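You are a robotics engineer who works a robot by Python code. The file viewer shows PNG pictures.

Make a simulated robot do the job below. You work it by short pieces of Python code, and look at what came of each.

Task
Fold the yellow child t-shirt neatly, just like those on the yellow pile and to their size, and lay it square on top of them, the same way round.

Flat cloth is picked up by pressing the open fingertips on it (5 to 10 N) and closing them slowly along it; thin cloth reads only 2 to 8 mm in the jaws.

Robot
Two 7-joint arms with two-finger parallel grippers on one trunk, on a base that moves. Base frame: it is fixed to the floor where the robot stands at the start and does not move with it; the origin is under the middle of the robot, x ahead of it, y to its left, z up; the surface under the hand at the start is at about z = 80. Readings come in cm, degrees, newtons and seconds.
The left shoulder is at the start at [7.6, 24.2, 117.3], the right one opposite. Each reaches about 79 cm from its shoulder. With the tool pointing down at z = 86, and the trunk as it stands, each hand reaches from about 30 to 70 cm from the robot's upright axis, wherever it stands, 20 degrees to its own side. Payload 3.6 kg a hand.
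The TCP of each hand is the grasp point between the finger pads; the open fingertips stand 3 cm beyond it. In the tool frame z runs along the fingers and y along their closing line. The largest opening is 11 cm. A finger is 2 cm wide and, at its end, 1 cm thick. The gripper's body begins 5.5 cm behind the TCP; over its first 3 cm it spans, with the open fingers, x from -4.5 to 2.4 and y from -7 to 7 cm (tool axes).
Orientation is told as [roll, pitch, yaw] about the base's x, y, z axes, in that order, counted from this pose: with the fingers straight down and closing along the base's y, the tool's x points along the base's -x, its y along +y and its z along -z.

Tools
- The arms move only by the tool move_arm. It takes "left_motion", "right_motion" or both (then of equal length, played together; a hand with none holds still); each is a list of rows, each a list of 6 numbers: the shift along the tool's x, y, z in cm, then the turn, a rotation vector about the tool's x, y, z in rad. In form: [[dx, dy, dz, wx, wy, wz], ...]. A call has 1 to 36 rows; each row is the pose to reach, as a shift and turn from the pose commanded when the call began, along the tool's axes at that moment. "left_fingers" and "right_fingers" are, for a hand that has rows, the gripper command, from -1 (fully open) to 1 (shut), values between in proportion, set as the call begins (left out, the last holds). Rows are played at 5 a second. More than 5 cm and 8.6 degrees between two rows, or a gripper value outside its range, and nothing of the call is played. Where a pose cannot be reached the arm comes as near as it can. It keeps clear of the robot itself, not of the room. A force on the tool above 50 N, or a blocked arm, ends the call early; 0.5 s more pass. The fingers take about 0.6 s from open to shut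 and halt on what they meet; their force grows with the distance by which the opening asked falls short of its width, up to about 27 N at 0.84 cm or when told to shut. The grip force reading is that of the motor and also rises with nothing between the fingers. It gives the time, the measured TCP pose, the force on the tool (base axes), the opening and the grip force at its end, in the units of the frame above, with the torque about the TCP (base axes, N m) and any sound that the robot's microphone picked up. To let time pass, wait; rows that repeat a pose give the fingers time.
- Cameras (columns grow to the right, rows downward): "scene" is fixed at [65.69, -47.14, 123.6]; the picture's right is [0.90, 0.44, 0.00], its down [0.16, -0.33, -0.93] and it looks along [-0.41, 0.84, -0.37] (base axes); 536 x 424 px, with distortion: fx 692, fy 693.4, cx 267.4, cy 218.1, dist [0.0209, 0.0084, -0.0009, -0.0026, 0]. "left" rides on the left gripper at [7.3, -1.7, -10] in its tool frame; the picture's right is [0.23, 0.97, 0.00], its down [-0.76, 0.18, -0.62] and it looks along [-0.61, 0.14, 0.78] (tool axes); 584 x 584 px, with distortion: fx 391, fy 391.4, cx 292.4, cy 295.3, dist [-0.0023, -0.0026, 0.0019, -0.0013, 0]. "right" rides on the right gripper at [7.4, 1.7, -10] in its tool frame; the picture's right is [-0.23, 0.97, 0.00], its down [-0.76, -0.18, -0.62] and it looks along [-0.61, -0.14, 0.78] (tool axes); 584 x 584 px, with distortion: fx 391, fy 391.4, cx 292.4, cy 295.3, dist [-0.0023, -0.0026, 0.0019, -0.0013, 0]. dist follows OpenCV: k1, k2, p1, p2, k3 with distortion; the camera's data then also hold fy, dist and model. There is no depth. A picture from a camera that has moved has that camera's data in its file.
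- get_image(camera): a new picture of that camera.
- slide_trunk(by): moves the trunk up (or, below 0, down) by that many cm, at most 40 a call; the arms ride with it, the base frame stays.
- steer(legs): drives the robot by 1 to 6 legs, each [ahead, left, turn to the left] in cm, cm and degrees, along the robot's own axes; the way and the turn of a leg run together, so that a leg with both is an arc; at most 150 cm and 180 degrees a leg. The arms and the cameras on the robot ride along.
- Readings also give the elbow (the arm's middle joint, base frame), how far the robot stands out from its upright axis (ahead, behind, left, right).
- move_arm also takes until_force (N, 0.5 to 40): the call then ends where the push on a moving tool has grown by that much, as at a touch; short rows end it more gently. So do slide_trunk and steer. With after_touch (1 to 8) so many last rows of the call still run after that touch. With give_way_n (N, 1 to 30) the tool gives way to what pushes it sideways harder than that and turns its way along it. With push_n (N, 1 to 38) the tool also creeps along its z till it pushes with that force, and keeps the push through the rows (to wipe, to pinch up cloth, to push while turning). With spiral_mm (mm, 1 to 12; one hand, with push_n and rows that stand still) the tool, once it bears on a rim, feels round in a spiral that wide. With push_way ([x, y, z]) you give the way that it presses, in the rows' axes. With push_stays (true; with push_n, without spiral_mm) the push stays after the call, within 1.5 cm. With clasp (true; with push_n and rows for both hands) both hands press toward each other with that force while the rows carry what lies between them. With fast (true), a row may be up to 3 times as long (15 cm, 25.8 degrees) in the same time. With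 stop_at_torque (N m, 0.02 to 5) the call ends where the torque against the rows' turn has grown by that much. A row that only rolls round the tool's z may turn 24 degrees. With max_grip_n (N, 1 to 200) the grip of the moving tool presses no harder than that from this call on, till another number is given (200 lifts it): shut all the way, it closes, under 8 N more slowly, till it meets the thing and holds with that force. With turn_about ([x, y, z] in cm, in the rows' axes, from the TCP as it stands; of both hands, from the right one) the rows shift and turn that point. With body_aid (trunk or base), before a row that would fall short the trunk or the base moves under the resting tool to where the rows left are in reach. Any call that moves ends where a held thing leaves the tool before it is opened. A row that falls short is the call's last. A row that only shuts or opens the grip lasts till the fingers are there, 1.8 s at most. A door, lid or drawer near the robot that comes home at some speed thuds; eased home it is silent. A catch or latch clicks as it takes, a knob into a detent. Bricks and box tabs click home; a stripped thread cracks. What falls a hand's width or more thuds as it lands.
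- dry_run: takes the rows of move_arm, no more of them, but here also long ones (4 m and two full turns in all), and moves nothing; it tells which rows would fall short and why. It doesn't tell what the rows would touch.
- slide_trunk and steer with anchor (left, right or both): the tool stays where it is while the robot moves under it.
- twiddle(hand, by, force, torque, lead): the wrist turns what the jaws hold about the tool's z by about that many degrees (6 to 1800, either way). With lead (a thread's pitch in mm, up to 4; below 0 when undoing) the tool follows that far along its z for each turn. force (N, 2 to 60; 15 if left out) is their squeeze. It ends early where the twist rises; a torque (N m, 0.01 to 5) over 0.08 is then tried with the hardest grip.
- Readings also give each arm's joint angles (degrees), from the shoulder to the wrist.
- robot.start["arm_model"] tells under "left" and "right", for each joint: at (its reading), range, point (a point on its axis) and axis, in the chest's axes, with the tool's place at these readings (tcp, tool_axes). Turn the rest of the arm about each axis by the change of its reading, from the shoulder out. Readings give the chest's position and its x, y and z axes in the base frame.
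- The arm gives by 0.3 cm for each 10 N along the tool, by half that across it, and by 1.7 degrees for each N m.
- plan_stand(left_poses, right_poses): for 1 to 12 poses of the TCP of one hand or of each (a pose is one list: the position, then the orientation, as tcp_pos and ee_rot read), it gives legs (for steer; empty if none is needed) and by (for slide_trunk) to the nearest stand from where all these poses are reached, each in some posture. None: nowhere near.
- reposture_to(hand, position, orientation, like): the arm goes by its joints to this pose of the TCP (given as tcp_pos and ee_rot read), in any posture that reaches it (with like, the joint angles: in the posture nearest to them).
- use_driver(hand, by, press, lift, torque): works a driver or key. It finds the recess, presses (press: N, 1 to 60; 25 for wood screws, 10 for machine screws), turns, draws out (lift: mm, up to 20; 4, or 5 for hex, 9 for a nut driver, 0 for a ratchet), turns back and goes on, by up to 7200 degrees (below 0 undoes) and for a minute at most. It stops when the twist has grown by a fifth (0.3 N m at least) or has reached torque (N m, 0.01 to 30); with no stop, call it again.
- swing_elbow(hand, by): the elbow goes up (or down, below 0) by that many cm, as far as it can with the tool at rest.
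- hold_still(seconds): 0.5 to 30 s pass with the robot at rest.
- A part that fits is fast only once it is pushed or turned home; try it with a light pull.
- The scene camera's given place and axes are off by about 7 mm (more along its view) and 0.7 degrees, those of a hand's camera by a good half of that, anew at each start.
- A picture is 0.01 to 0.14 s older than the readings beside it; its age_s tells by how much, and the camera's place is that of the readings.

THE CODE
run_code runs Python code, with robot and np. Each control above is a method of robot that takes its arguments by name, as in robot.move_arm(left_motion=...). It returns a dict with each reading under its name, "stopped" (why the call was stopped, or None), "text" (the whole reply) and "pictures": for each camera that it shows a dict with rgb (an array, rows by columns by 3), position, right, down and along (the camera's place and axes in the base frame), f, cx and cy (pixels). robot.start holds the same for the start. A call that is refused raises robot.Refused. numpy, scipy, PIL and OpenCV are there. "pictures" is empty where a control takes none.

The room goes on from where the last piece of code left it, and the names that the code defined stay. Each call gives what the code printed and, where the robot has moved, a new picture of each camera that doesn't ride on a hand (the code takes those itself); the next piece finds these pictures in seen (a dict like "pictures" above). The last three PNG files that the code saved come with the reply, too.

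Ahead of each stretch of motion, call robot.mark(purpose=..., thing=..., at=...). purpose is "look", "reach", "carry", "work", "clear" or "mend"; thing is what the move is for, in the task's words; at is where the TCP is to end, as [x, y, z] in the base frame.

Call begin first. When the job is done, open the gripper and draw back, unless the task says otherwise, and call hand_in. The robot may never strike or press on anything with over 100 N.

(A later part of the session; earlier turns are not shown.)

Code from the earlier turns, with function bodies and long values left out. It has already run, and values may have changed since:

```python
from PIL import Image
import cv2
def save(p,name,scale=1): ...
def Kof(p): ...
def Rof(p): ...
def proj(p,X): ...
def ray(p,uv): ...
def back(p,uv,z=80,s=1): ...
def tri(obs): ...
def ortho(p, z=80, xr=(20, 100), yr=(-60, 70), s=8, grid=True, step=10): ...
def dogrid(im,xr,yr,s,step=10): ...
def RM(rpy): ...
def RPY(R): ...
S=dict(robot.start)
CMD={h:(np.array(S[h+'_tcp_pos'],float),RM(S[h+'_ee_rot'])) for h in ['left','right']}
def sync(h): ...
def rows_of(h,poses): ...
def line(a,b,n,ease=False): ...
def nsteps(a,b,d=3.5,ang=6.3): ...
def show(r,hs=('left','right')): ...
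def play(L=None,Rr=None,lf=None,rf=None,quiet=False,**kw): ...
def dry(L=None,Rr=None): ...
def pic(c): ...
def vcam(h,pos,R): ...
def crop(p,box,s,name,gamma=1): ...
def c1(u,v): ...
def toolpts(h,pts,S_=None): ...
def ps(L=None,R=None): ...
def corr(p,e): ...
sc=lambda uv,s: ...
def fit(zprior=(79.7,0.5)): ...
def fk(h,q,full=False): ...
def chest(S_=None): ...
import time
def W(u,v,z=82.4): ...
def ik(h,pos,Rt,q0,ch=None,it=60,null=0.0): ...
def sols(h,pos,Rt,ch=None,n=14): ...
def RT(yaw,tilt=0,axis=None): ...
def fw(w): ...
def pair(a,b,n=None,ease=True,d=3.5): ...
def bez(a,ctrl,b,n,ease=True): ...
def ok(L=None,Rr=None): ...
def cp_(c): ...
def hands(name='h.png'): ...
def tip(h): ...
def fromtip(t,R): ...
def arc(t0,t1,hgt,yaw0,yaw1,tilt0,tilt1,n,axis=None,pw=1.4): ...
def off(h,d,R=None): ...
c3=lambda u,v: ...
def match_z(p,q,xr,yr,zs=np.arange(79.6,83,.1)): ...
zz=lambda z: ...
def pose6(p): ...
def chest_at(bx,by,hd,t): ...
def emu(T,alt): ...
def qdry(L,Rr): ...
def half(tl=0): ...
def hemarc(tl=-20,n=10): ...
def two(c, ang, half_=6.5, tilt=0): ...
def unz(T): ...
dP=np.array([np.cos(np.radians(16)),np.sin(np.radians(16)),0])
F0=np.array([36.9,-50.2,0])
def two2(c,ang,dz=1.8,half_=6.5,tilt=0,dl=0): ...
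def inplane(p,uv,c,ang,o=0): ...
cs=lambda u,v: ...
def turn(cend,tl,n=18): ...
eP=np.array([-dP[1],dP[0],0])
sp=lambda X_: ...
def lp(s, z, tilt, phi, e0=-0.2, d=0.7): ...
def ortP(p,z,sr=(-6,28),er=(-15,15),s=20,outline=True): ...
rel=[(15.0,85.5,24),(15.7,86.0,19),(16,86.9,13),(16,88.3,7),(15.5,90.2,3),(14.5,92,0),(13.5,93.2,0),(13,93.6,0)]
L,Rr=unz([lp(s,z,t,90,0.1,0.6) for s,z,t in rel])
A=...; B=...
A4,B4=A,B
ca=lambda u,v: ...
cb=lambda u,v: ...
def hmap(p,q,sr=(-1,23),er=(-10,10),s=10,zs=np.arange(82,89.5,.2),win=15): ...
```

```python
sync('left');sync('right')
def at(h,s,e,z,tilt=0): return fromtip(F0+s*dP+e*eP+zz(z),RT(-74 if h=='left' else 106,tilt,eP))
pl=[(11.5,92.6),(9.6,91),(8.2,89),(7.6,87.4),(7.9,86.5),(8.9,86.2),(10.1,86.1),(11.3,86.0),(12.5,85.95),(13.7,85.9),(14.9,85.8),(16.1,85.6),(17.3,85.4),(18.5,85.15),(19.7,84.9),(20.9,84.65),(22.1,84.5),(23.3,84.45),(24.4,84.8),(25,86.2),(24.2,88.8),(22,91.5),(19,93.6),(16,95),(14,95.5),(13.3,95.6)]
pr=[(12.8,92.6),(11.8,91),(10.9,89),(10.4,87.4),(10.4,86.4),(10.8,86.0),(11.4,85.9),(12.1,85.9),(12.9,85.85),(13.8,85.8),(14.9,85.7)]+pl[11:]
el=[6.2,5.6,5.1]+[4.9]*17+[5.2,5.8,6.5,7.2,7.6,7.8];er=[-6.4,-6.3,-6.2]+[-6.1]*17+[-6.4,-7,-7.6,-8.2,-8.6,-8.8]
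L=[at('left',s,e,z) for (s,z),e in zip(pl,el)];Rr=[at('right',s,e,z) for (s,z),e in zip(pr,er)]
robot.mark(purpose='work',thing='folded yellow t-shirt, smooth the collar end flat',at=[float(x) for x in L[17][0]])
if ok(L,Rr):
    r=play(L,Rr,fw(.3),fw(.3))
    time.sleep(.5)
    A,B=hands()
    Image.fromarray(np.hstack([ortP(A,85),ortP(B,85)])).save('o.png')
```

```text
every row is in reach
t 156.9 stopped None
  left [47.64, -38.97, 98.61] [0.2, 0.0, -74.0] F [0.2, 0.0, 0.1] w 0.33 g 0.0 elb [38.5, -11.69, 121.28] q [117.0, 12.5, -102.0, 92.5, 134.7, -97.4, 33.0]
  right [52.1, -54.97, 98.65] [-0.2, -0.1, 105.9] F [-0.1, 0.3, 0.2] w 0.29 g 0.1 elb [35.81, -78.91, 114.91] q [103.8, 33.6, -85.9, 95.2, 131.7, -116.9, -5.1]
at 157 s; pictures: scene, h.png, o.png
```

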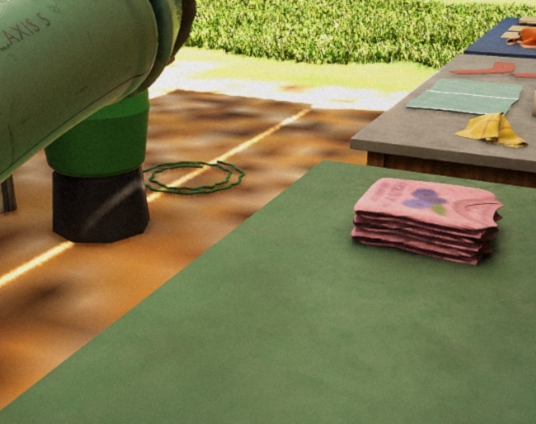

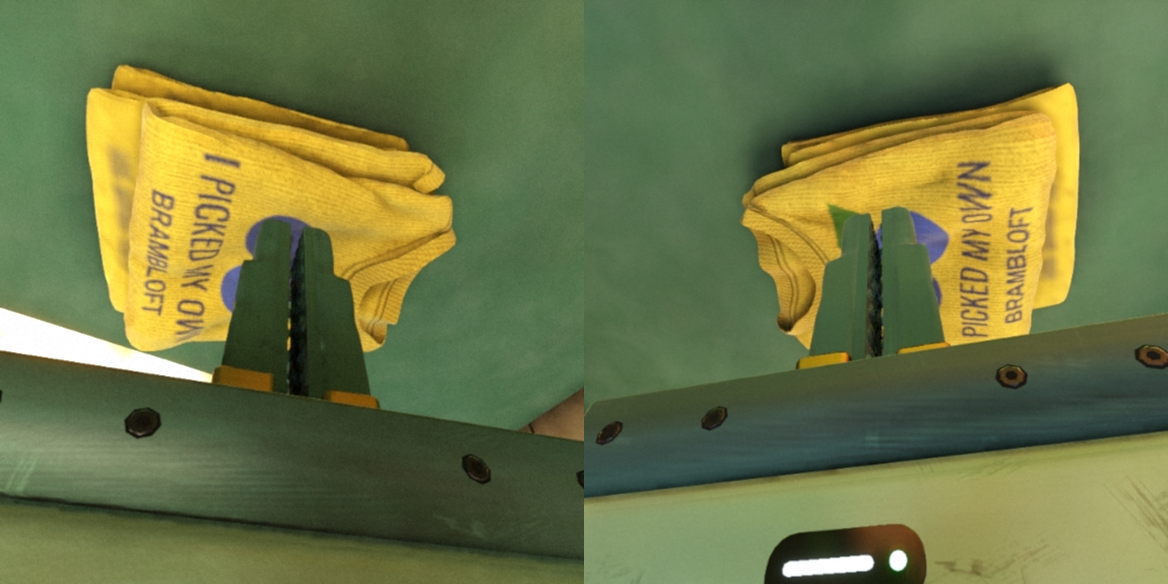

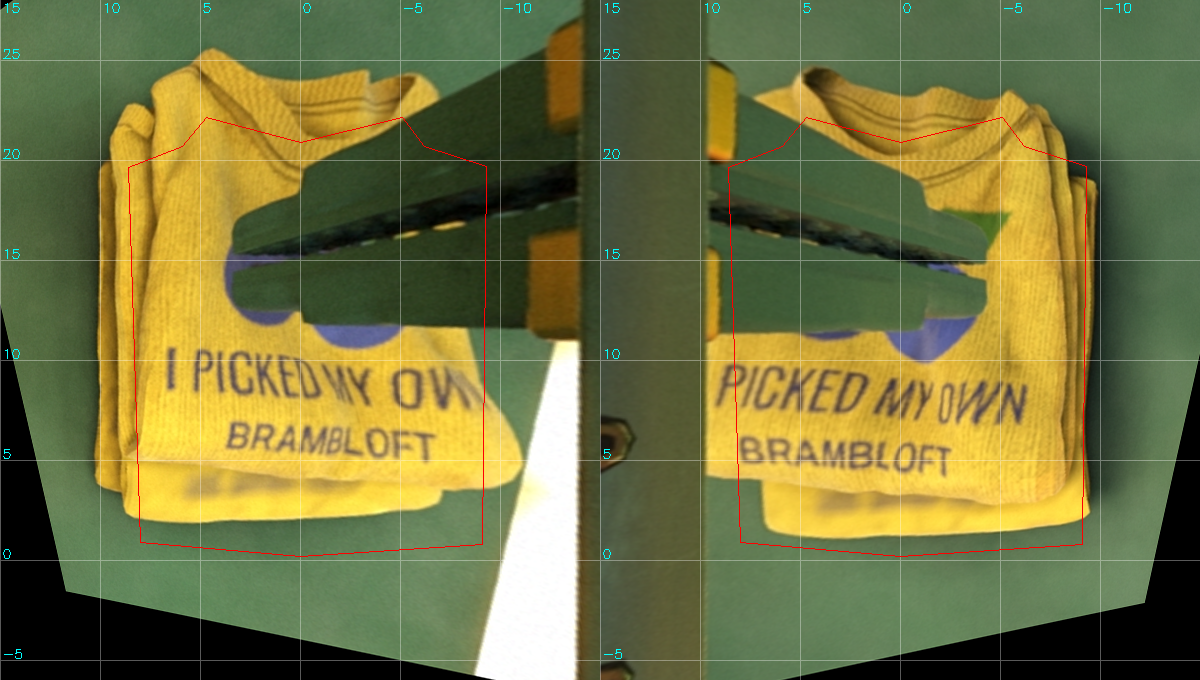

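```python
A5,B5=A,B
crop(A,(70,50,470,370),3,'c0.png');crop(B,(140,60,520,370),3,'c1.png')
for n,a,b in [('B of BRAMB top',(170,196),(422,321)),('T top',(162,312),(427,211)),('P top',(232,186),(380,333)),('collar tip L',(456,238),(196,325)),('collar tip R',(380,338),(160,217)),('pile corner R',(116,310),(487,86)),('pile corner L',(90,90),(480,299))]:
    X_,e=tri([(A,a,1),(B,b,1)]);print(n,sp(X_),round(e[0],2))
print('pile L',sp(back(A,(90,90),83)),'pile R',sp(back(B,(487,86),83)))
for z in (84.5,85.3,86): print(z,'L fold',[sp(back(A,uv,z))[:2].tolist() for uv in [(144,104),(135,180),(128,260)]],'R fold',[sp(back(B,uv,z))[:2].tolist() for uv in [(468,118),(471,170),(459,260)]],'col',sp(back(A,(456,238),z))[:2],sp(back(B,(159,220),z))[:2],'hemL',sp(back(A,(444,178),z-1.3))[:2])
```

```text
B of BRAMB top [ 7.   4.9 87.9] 0.28
T top [ 6.7 -3.9 87.7] 0.41
P top [10.2  6.  87.3] 0.37
collar tip L [25.2  4.7 84.5] 0.46
collar tip R [23.8 -5.5 84.4] 0.35
pile corner R [ 1.9 -8.8 83.2] 0.35
pile corner L [ 1.1  8.  83.1] 0.36
pile L [ 1.5  8.  83. ] pile R [ 1.4 -8.7 83. ]
84.5 L fold [[4.9, 8.4], [4.4, 3.8], [3.8, -2.4]] R fold [[3.0, -7.6], [2.6, -4.3], [3.1, 2.6]] col [25.8  4.6] [23.5 -5.5] hemL [23.6  7.9]
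85.3 L fold [[5.2, 8.6], [4.6, 4.2], [4.1, -1.8]] R fold [[3.3, -7.9], [2.9, -4.7], [3.4, 2.0]] col [25.3  4.9] [23.1 -5.8] hemL [23.3  8.1]
86 L fold [[5.4, 8.8], [4.9, 4.5], [4.3, -1.3]] R fold [[3.5, -8.1], [3.2, -5.0], [3.7, 1.5]] col [24.9  5.3] [22.8 -6.1] hemL [22.9  8.3]
at 157 s; pictures: c0.png, c1.png
```

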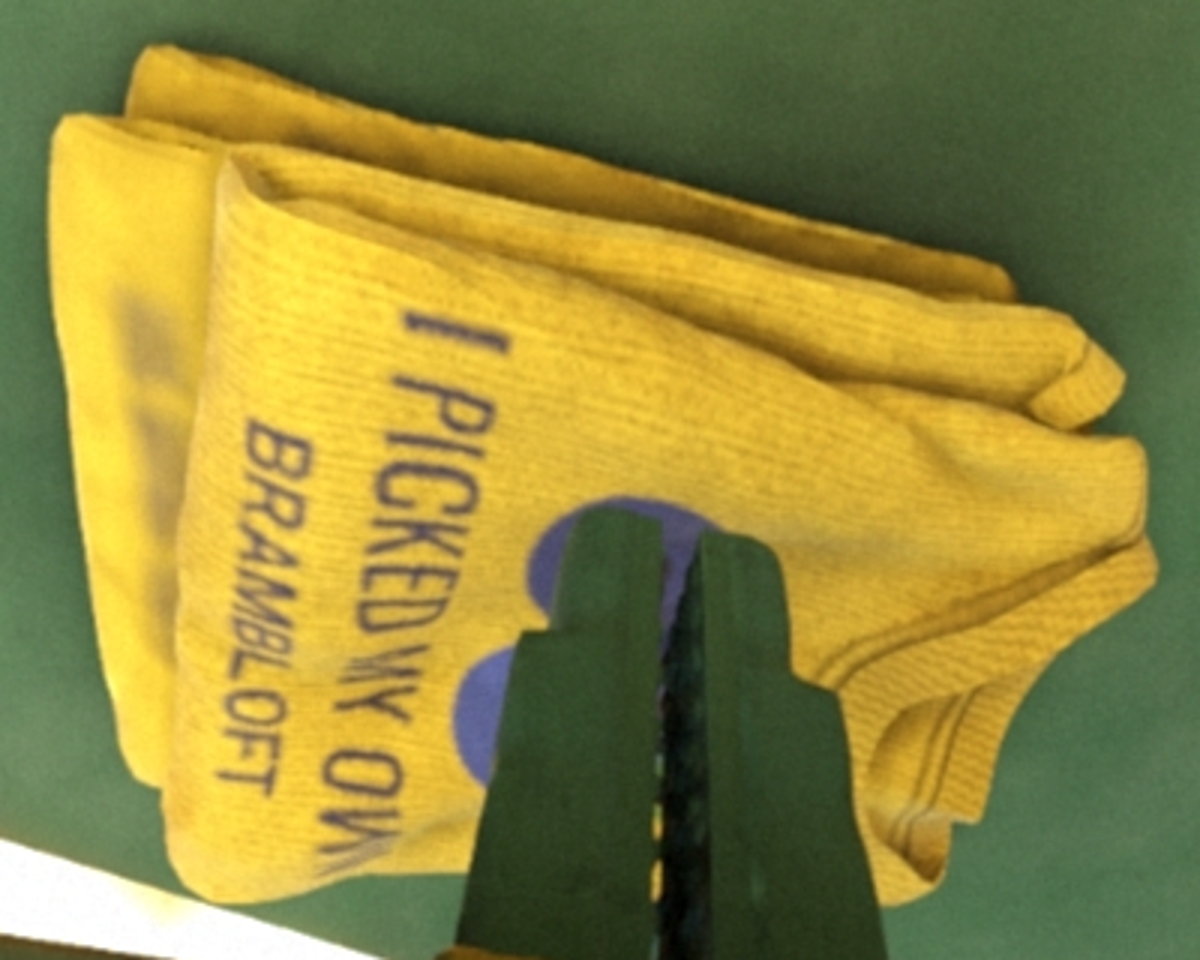

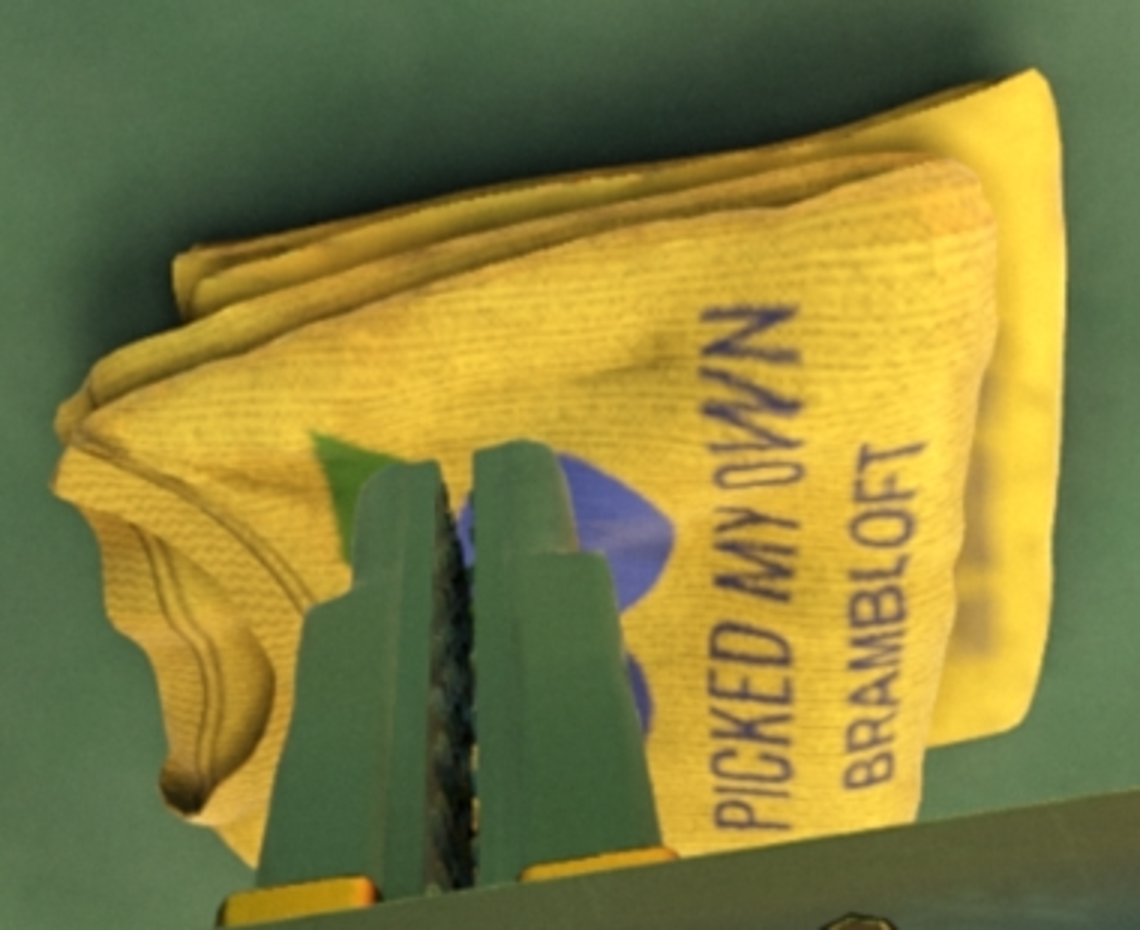

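```python
sync('left');sync('right')
robot.mark(purpose='mend',thing='folded yellow t-shirt, square it on the pile',at=[float(x) for x in at('left',4.2,6,84.6)[0]])
a=at('left',7.4,6.0,85.4);b=at('right',5.5,-6.0,85.4)
L=bez(CMD['left'],[at('left',7.6,6,94)[0]],a,8);Rr=bez(CMD['right'],[at('right',5.7,-6,94)[0]],b,8)
if ok(L,Rr):
    r=play(L,Rr)
    r=play([CMD['left']]*5,[CMD['right']]*5,push_n=1.8);print(r.get('left_mean force'),r.get('right_mean force'),sp(tip('left')),sp(tip('right')))
    A,B=hands();A6,B6=A,B
    Image.fromarray(np.hstack([ortP(A,83),ortP(B,83)])).save('o.png')
```

```text
every row is in reach
t 158.9 stopped None
  left [42.3, -42.44, 88.39] [0.2, 0.1, -74.2] F [0.2, -0.2, 0.6] w 0.31 g 0.2 elb [39.59, -14.91, 115.9] q [107.3, 6.6, -107.5, 98.6, 118.7, -86.4, 41.8]
  right [43.84, -54.62, 88.48] [0.2, -0.1, 106.5] F [-0.2, 0.0, 0.7] w 0.29 g 0.0 elb [33.82, -81.7, 109.2] q [91.7, 39.6, -89.9, 114.9, 114.8, -106.4, 2.6]
t 160.3 stopped None
  left [42.31, -42.5, 88.26] [0.1, 0.1, -74.1] F [0.3, -0.1, 0.7] w 0.31 g 0.1 elb [39.7, -15.0, 115.81] q [107.1, 6.4, -107.5, 98.5, 118.5, -86.3, 41.8]
  right [43.86, -54.56, 88.26] [0.3, -0.1, 106.5] F [-0.3, 0.1, 0.7] w 0.29 g 0.0 elb [33.8, -81.6, 109.0] q [91.3, 39.5, -89.9, 114.7, 114.4, -106.2, 2.5]
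[0.28, -0.11, 0.56] [-0.3, 0.05, 0.6] [ 7.3  5.9 85.3] [ 5.5 -6.1 85.3]
at 160 s; pictures: scene, h.png, o.png
```

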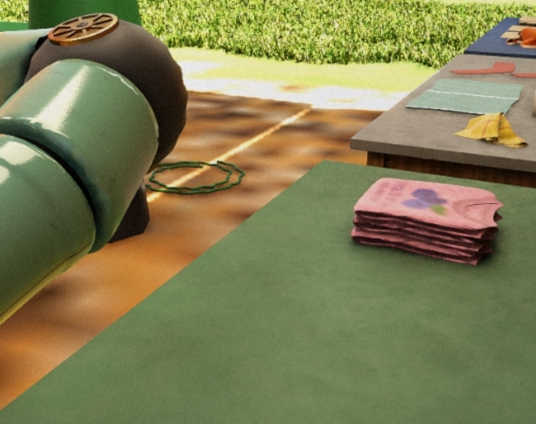

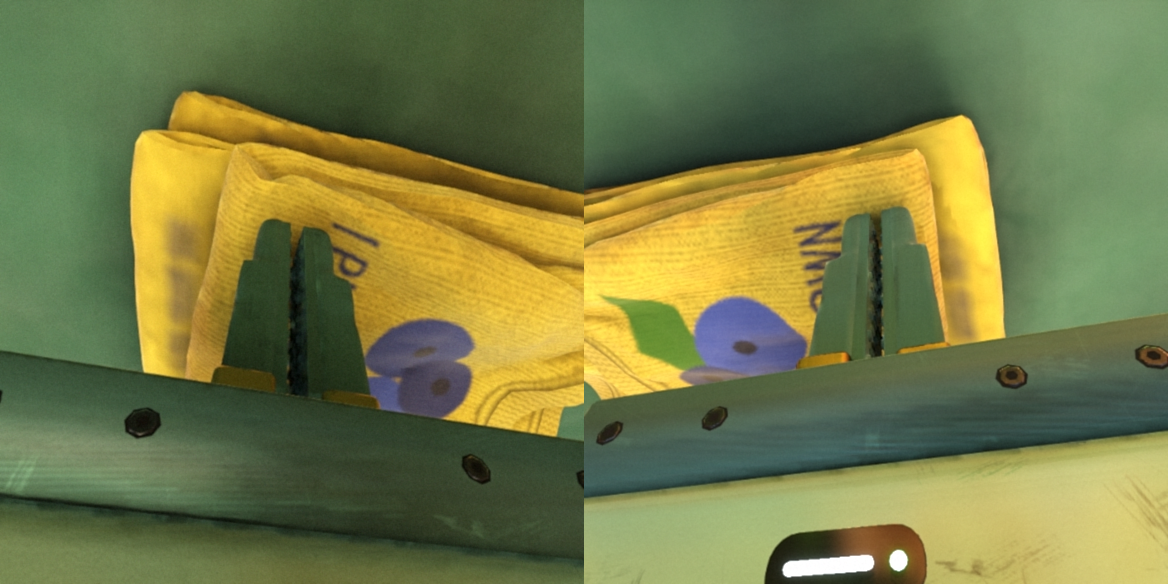

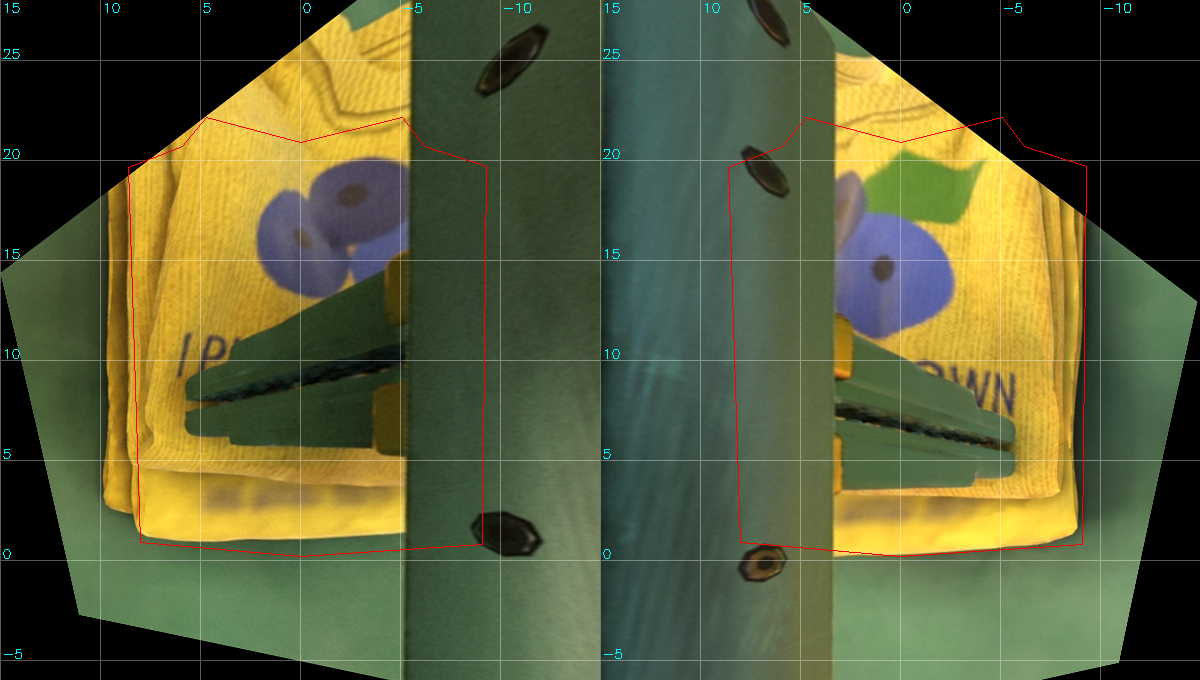

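```python
print('I top',sp(tri([(A5,(239,167),1),(A6,(379,244),1)])[0]),'N top',sp(tri([(B5,(375,163),1),(B6,(211,224),1)])[0]),'berry',sp(tri([(A6,(441,386),1),(A4,ca(150,655),1)])[0]))
r=play([off('left',zz(-d)) for d in (.25,.5,.75,1.0,1.2)],[off('right',zz(-d)) for d in (.25,.5,.75,1.0,1.2)],until_force=1.3)
print(sp(tip('left')),sp(tip('right')))
A,B=hands()
```

```text
I top [10.6  6.4 84.9] N top [ 8.6 -6.4 84.6] berry [11.3  4.8 91.4]
t 161.8 stopped stopped in row 5 (right hand): the force on the tool changed by as much as was asked; the commanded pose now lies on the row's line, as far along as the tool got
  left [42.27, -42.53, 87.54] [0.2, 0.1, -74.1] F [0.2, 0.0, 0.8] w 0.31 g 0.1 elb [39.7, -15.1, 115.29] q [106.3, 6.3, -107.9, 98.2, 117.4, -85.8, 41.7]
  right [43.84, -54.55, 87.59] [0.3, -0.1, 106.5] F [-0.1, 0.0, 0.6] w 0.29 g 0.0 elb [33.79, -81.6, 108.58] q [90.4, 39.4, -90.0, 114.5, 113.2, -105.6, 2.1]
[ 7.3  5.9 84.5] [ 5.5 -6.1 84.6]
at 162 s; pictures: scene, h.png
```

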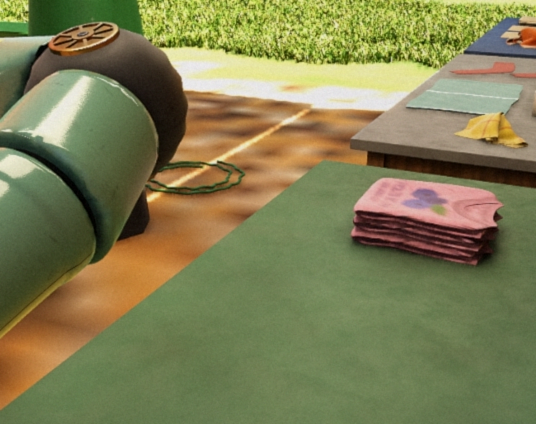

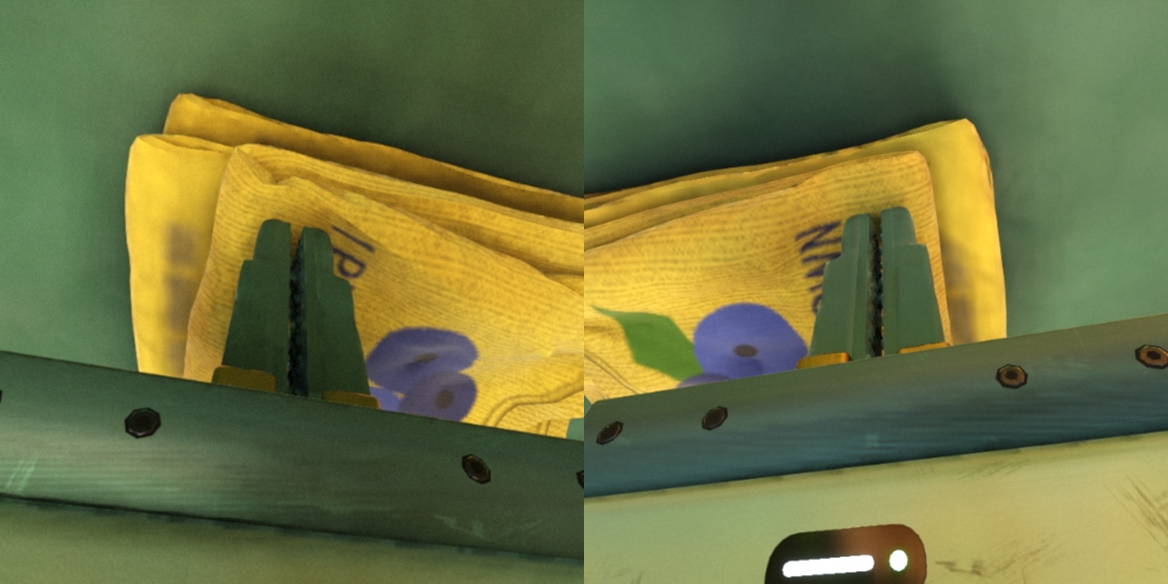

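```python
fr=[(0,.12),(0,.22),(0,.22),(.15,.22),(.35,.22),(.5,.22),(.5,.22)]
L=[off('left',-3.3*f*dP-zz(d)) for f,d in fr];Rr=[off('right',-2.0*f*dP-zz(d)) for f,d in fr]
r=play(L,Rr,push_n=2.0);print(sp(tip('left')),sp(tip('right')))
A,B=hands();Image.fromarray(np.hstack([ortP(A,83),ortP(B,83)])).save('o.png')
```

```text
t 163.5 stopped None
  left [40.73, -42.9, 87.17] [-0.3, 0.0, -74.1] F [0.8, -0.2, 0.7] w 0.31 g 0.0 elb [39.7, -15.41, 115.19] q [106.1, 5.7, -108.3, 100.5, 116.5, -84.9, 44.3]
  right [42.92, -54.87, 87.14] [0.2, -0.1, 106.5] F [0.0, 0.0, 0.8] w 0.29 g 0.0 elb [33.42, -82.1, 108.3] q [89.8, 40.5, -90.4, 116.6, 112.1, -105.1, 2.9]
[ 5.7  6.  84.2] [ 4.5 -6.1 84.1]
at 165 s; pictures: scene, h.png, o.png
```

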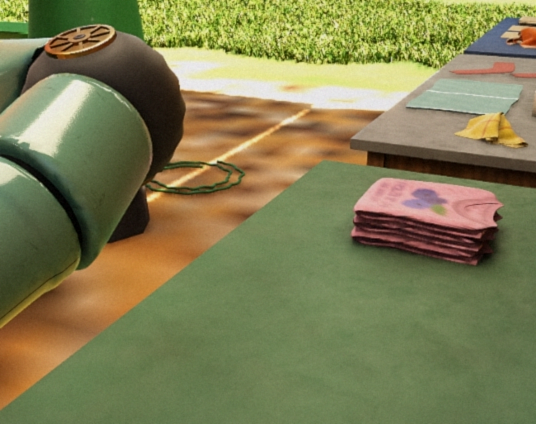

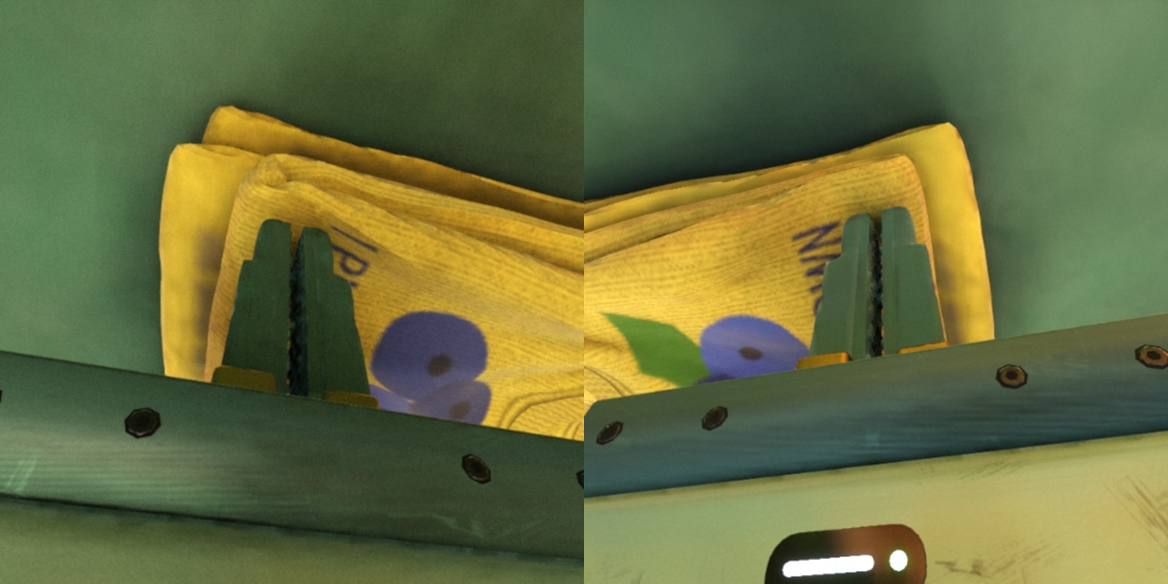

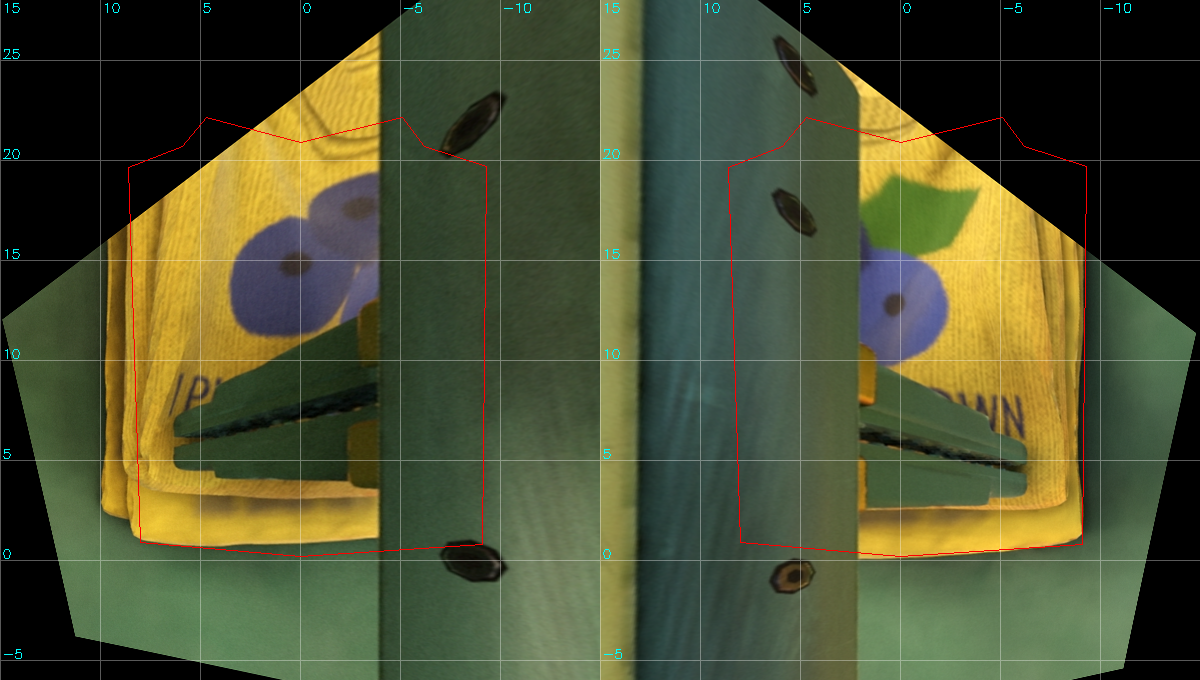

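```python
A7,B7=A,B
r=play([CMD['left']]*5,[CMD['right']]*5,push_n=4.0);print(sp(tip('left')),sp(tip('right')))
A8,B8=hands('h0.png')
fr=[.3,.6,.9,.9]
r=play([off('left',-f*dP) for f in fr],[off('right',-.8*f*dP) for f in fr],push_n=4.0);print(sp(tip('left')),sp(tip('right')))
A,B=hands()
Image.fromarray(np.vstack([np.hstack([ortP(p,83.5,(-3,12),(2,12),36),ortP(q,83.5,(-3,12),(-12,-2),36)]) for p,q in ((A8,B8),(A,B))])).save('o.png')
```

```text
t 169.4 stopped None
  left [40.7, -42.96, 86.76] [-0.3, 0.0, -74.2] F [0.8, -0.1, 1.5] w 0.31 g 0.2 elb [39.69, -15.5, 114.9] q [105.6, 5.6, -108.5, 100.3, 115.9, -84.6, 44.2]
  right [42.86, -54.89, 86.79] [0.2, -0.1, 106.5] F [0.2, 0.2, 1.4] w 0.29 g 0.0 elb [33.32, -82.11, 108.1] q [89.3, 40.6, -90.5, 116.5, 111.4, -104.8, 2.7]
[ 5.6  5.9 83.8] [ 4.4 -6.1 83.8]
t 172.0 stopped None
  left [39.83, -43.19, 86.54] [-0.3, 0.0, -74.1] F [1.0, 0.0, 1.3] w 0.31 g 0.0 elb [39.69, -15.7, 114.89] q [105.6, 5.0, -108.9, 101.6, 115.2, -84.1, 45.9]
  right [42.23, -55.04, 86.54] [0.3, -0.1, 106.5] F [0.3, 0.2, 1.5] w 0.29 g 0.0 elb [33.09, -82.4, 108.01] q [88.9, 41.2, -90.8, 118.0, 110.8, -104.6, 3.5]
[ 4.7  5.9 83.5] [ 3.8 -6.1 83.5]
at 173 s; pictures: scene, h0.png, h.png, o.png
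```

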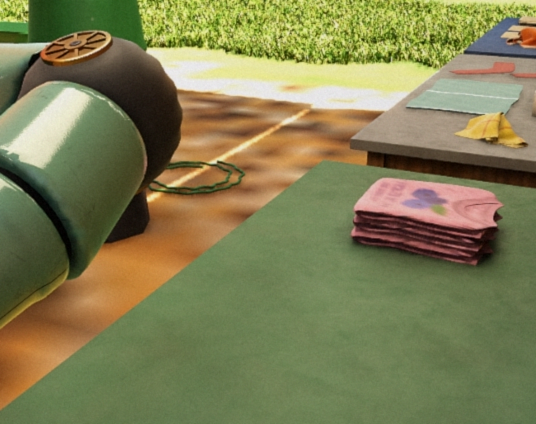

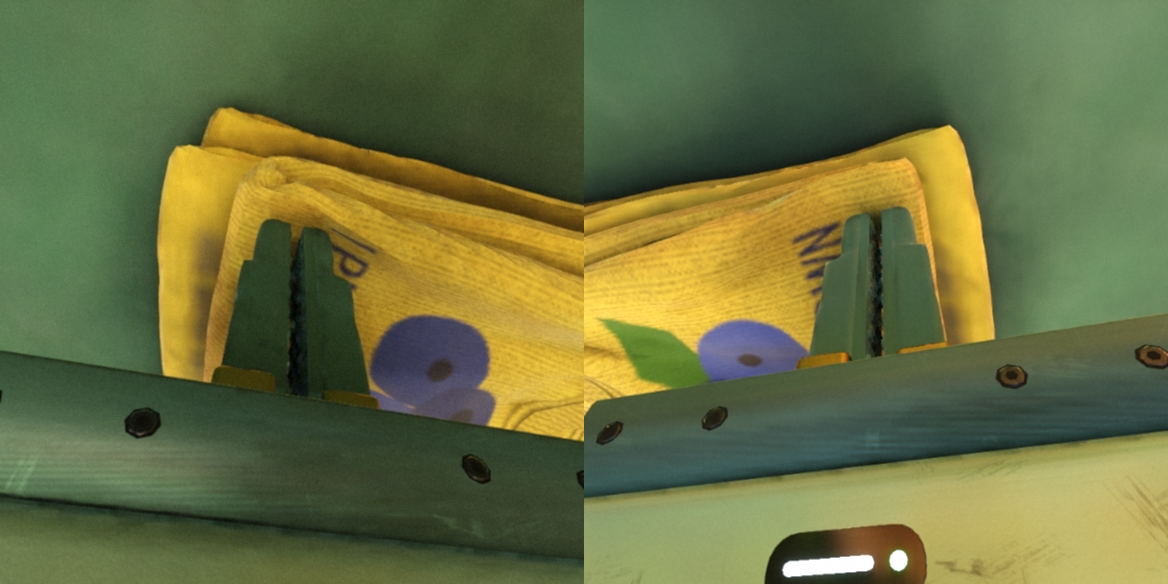

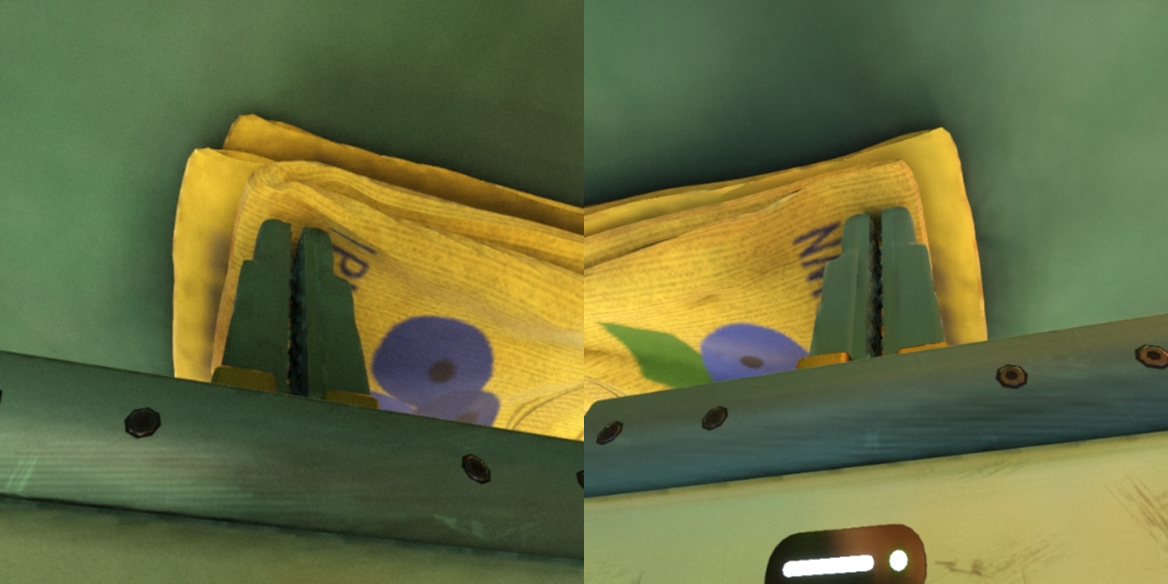

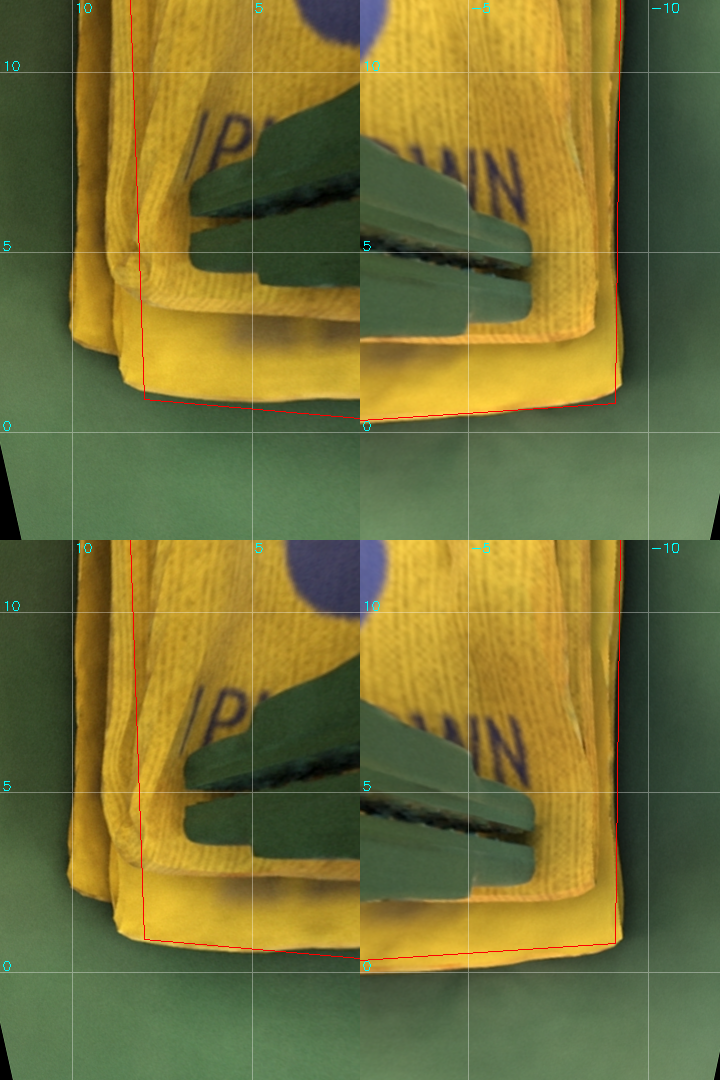

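```python
sync('left');sync('right')
robot.mark(purpose='clear',thing='folded yellow t-shirt on the pile',at=[float(x) for x in at('left',8,7.5,94)[0]])
a=at('left',8,7.5,94);b=at('right',8,-8,94)
L=[off('left',zz(.6)),off('left',zz(1.6)),off('left',zz(3))];Rr=[off('right',zz(.6)),off('right',zz(1.6)),off('right',zz(3))]
play(L,Rr,quiet=True)
L,Rr=pair(a,b,n=4)
r=play(L,Rr,fw(6),fw(6))
time.sleep(1)
A,B=hands();Image.fromarray(np.hstack([ortP(A,84.5),ortP(B,84.5)])).save('o.png')
```

```text
t 176.4 stopped None
  left [42.48, -40.75, 96.95] [0.0, 0.1, -74.0] F [0.3, -0.1, 0.2] w 6.02 g 0.0 elb [38.5, -12.6, 121.59] q [117.5, 10.9, -102.9, 102.0, 131.5, -92.6, 41.5]
  right [46.74, -55.64, 97.04] [-0.1, 0.2, 105.9] F [-0.2, -0.2, 0.0] w 5.97 g 0.0 elb [34.11, -81.69, 114.7] q [103.8, 39.6, -88.2, 109.9, 129.9, -113.1, 1.4]
at 176 s; pictures: scene, h.png, o.png
```

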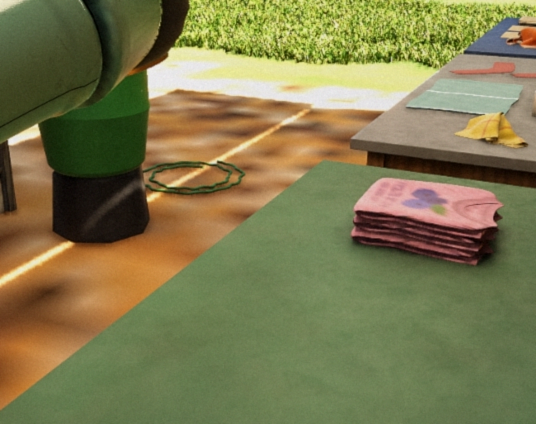

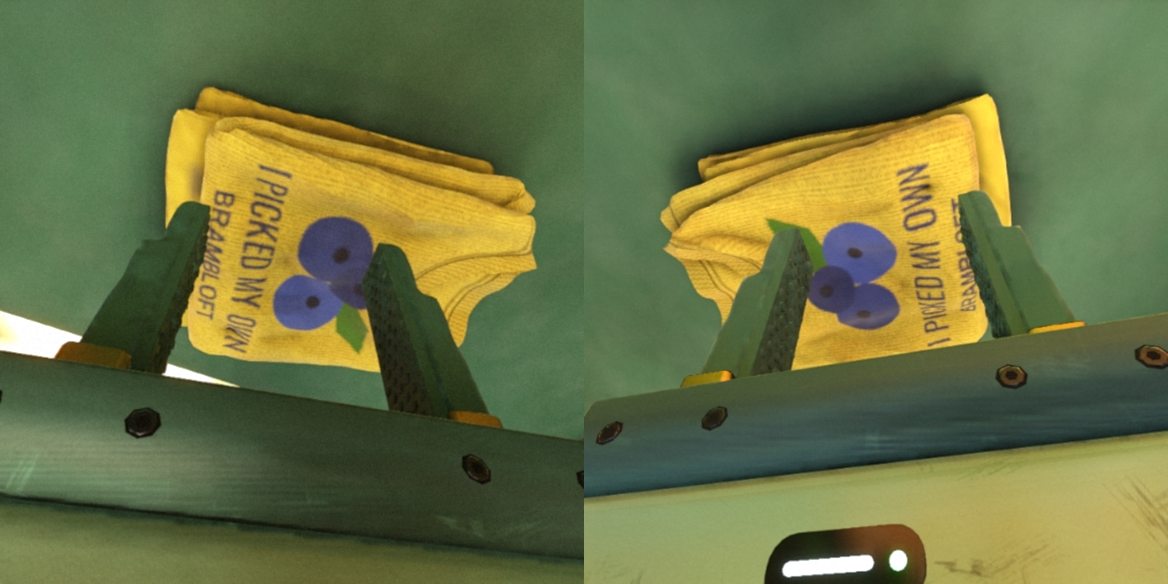

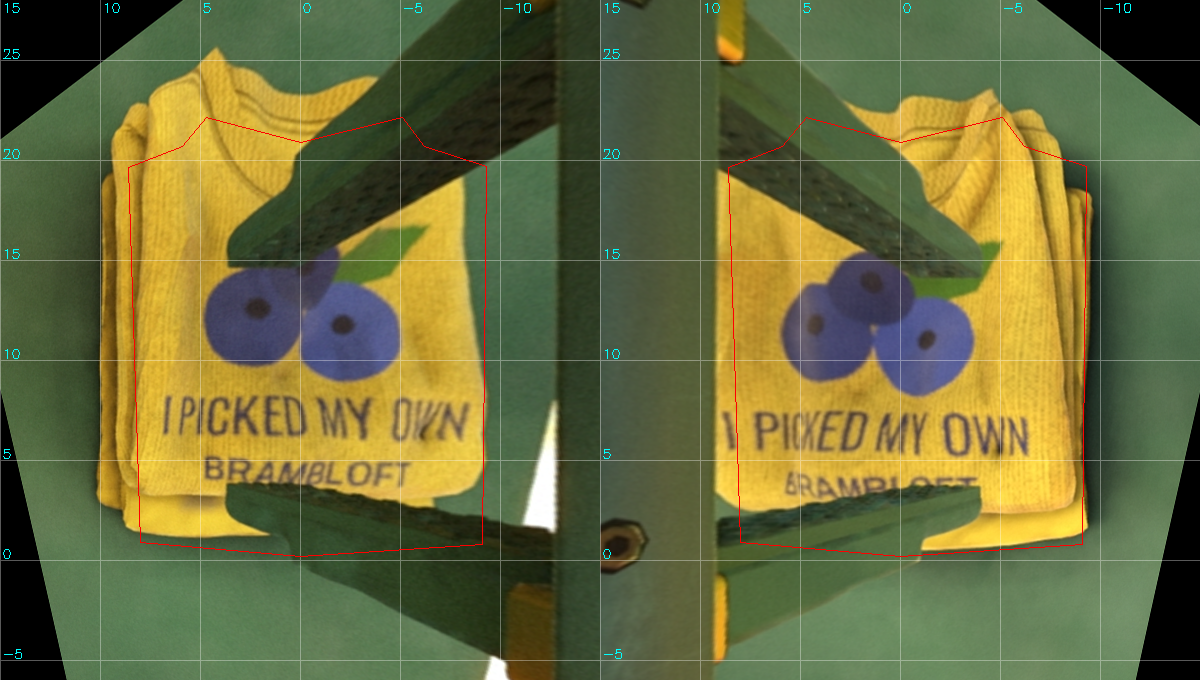

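```python
A9,B9=A,B
sync('left');sync('right')
robot.mark(purpose='mend',thing='folded yellow t-shirt, take its fold to square it on the pile',at=[float(x) for x in at('left',4.3,6.3,84.1,-9)[0]])
L,Rr=pair(at('left',4.3,6.3,86.8,-9),at('right',3.5,-6.1,86.8,-9),n=4)
if ok(L,Rr):
    r=play(L,Rr,fw(3.1),fw(3.1))
    A,B=hands();Image.fromarray(np.hstack([ortP(A,84.3,(-3,12),(0,12),40),ortP(B,84.3,(-3,12),(-12,0),40)])).save('o.png')
    def mz(p,q,sr,er):
        zs=np.arange(82,88,.1);o=[]
        for z in zs:
            f=lambda m:(lambda g:cv2.GaussianBlur(g,(0,0),1.5)-cv2.GaussianBlur(g,(0,0),9))(m.astype(np.float32).sum(2))
            o.append(np.corrcoef(f(ortP(p,z,sr,er,16,False)).ravel(),f(ortP(q,z,sr,er,16,False)).ravel())[0,1])
        return zs[np.argmax(o)].round(1),round(max(o),2)
    print(mz(A9,A,(7,9.5),(4,7.5)),mz(A9,A,(10,14),(0.5,5)),mz(B9,B,(6,8.5),(-7,-3.5)),mz(B9,B,(9,13),(-4,0)))
```

```text
every row is in reach
t 177.7 stopped None
  left [38.8, -43.07, 89.72] [9.2, -0.2, -74.0] F [0.3, -0.1, 0.4] w 3.12 g 0.1 elb [39.19, -17.2, 119.3] q [113.8, 2.3, -110.3, 109.0, 112.4, -85.6, 57.1]
  right [41.39, -55.19, 89.76] [-9.0, 0.1, 105.8] F [-0.3, -0.2, 0.1] w 3.07 g 0.0 elb [31.9, -84.18, 109.59] q [91.9, 45.3, -89.9, 128.1, 104.7, -103.2, 9.6]
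(np.float64(86.4), np.float64(0.28)) (np.float64(85.3), np.float64(0.6)) (np.float64(85.4), np.float64(0.21)) (np.float64(85.0), np.float64(0.56))
at 178 s; pictures: scene, h.png, o.png
```

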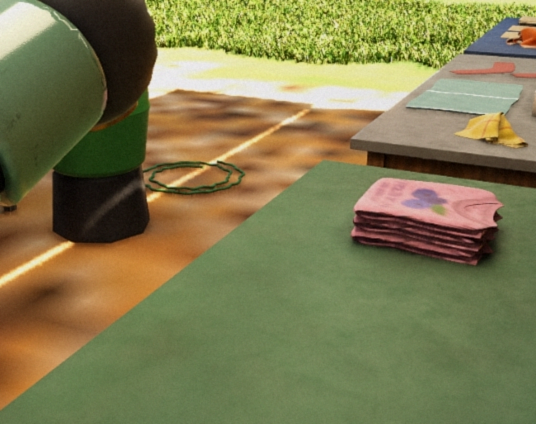

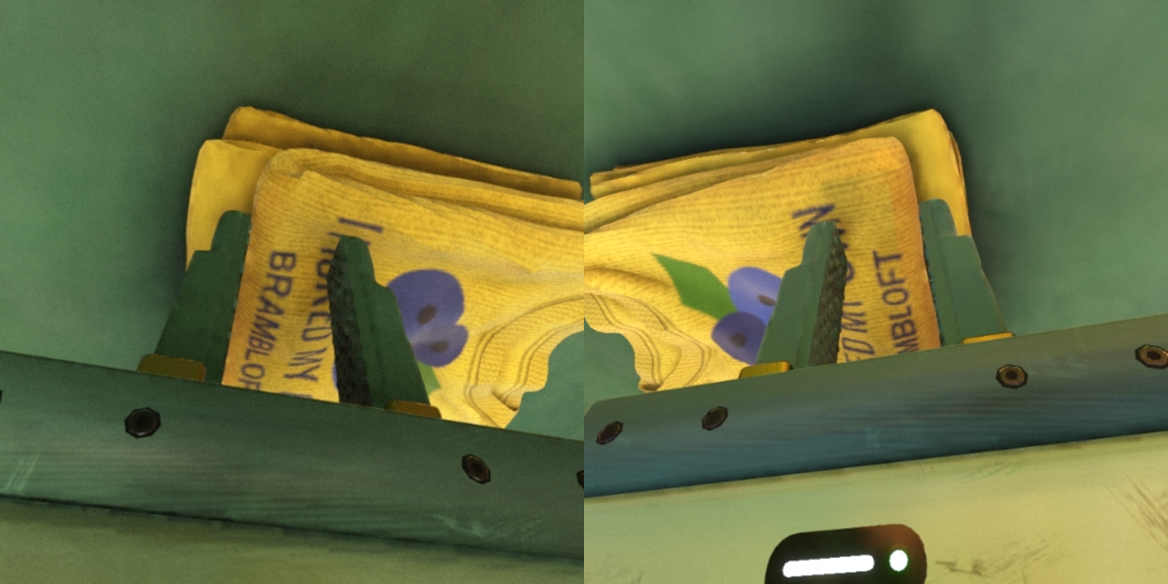

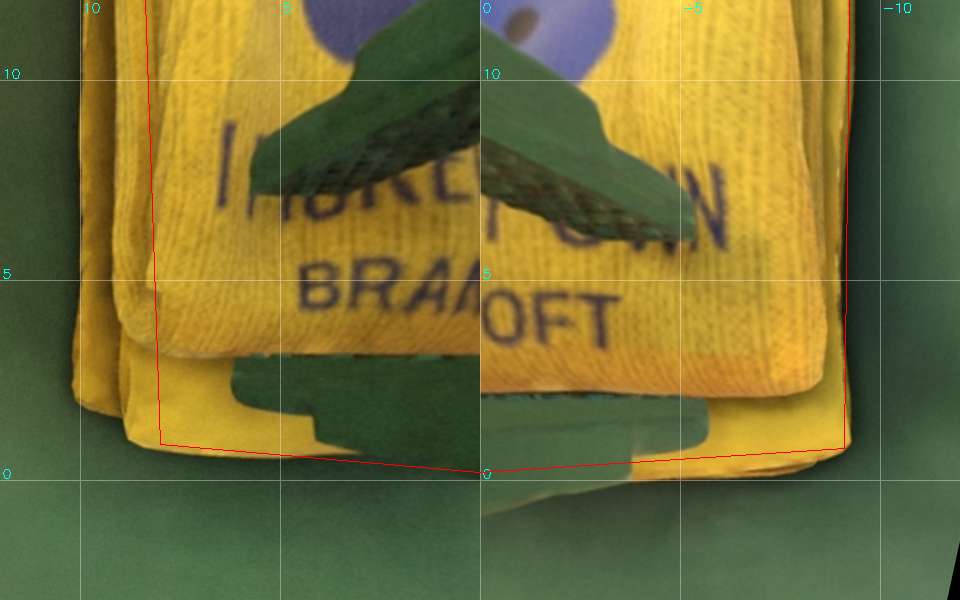

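```python
sync('left');sync('right')
L=[at('left',4.2,6.3,z,-9) for z in (86,85,84.3,83.95,83.9)];Rr=[at('right',3.3,-6.1,z,-9) for z in (86,85,84.3,83.95,83.9)]
r=play(L,Rr)
for w,d in ((2.4,.35),(1.7,.7)):
    r=play([at('left',4.2+d,6.3,83.95,-9)],[at('right',3.3+d,-6.1,83.95,-9)],fw(w),fw(w),max_grip_n=12)
r=play([at('left',5.2,6.3,84.0,-9)]*3,[at('right',4.3,-6.1,84.0,-9)]*3,1,1,max_grip_n=12)
A,B=hands()
```

```text
t 179.0 stopped None
  left [38.82, -43.12, 86.9] [9.2, -0.1, -74.1] F [0.5, -0.2, 0.7] w 3.12 g 0.0 elb [39.4, -17.61, 117.29] q [110.3, 1.4, -112.6, 107.7, 108.0, -84.0, 57.5]
  right [41.36, -55.36, 86.84] [-9.0, 0.0, 105.9] F [-0.3, 0.0, 0.8] w 3.08 g 0.3 elb [31.5, -84.2, 107.72] q [87.5, 45.4, -90.8, 126.9, 98.8, -100.9, 7.8]
t 180.0 stopped None
  left [39.1, -43.04, 86.95] [9.2, -0.1, -74.1] F [0.4, -0.1, 0.3] w 2.41 g 0.2 elb [39.5, -17.5, 117.29] q [110.3, 1.7, -112.5, 107.4, 108.1, -84.0, 56.8]
  right [41.71, -55.21, 86.92] [-8.9, 0.0, 105.8] F [-0.5, 0.0, 0.4] w 2.38 g 0.3 elb [31.7, -84.02, 107.7] q [87.6, 44.9, -90.7, 126.1, 99.1, -100.8, 7.4]
t 180.9 stopped None
  left [39.48, -42.96, 86.98] [9.1, -0.1, -74.1] F [0.1, -0.1, 0.8] w 1.73 g 0.1 elb [39.49, -17.29, 117.19] q [110.2, 2.0, -112.4, 106.9, 108.3, -84.1, 56.0]
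  right [42.07, -55.12, 86.91] [-8.9, 0.0, 105.9] F [-0.4, 0.0, 0.4] w 1.69 g 0.8 elb [31.91, -83.81, 107.69] q [87.7, 44.5, -90.5, 125.3, 99.3, -100.7, 6.9]
t 181.8 stopped None
  left [39.79, -42.92, 86.96] [9.1, -0.1, -74.1] F [0.3, -0.3, 1.3] w 0.55 g 22.6 elb [39.49, -17.2, 117.1] q [110.0, 2.2, -112.4, 106.4, 108.4, -84.1, 55.2]
  right [42.29, -55.05, 86.96] [-8.8, -0.1, 105.9] F [-0.4, -0.1, 0.7] w 0.59 g 10.9 elb [31.89, -83.7, 107.79] q [87.8, 44.3, -90.4, 124.6, 99.6, -100.7, 6.4]
at 182 s; pictures: scene, h.png
```

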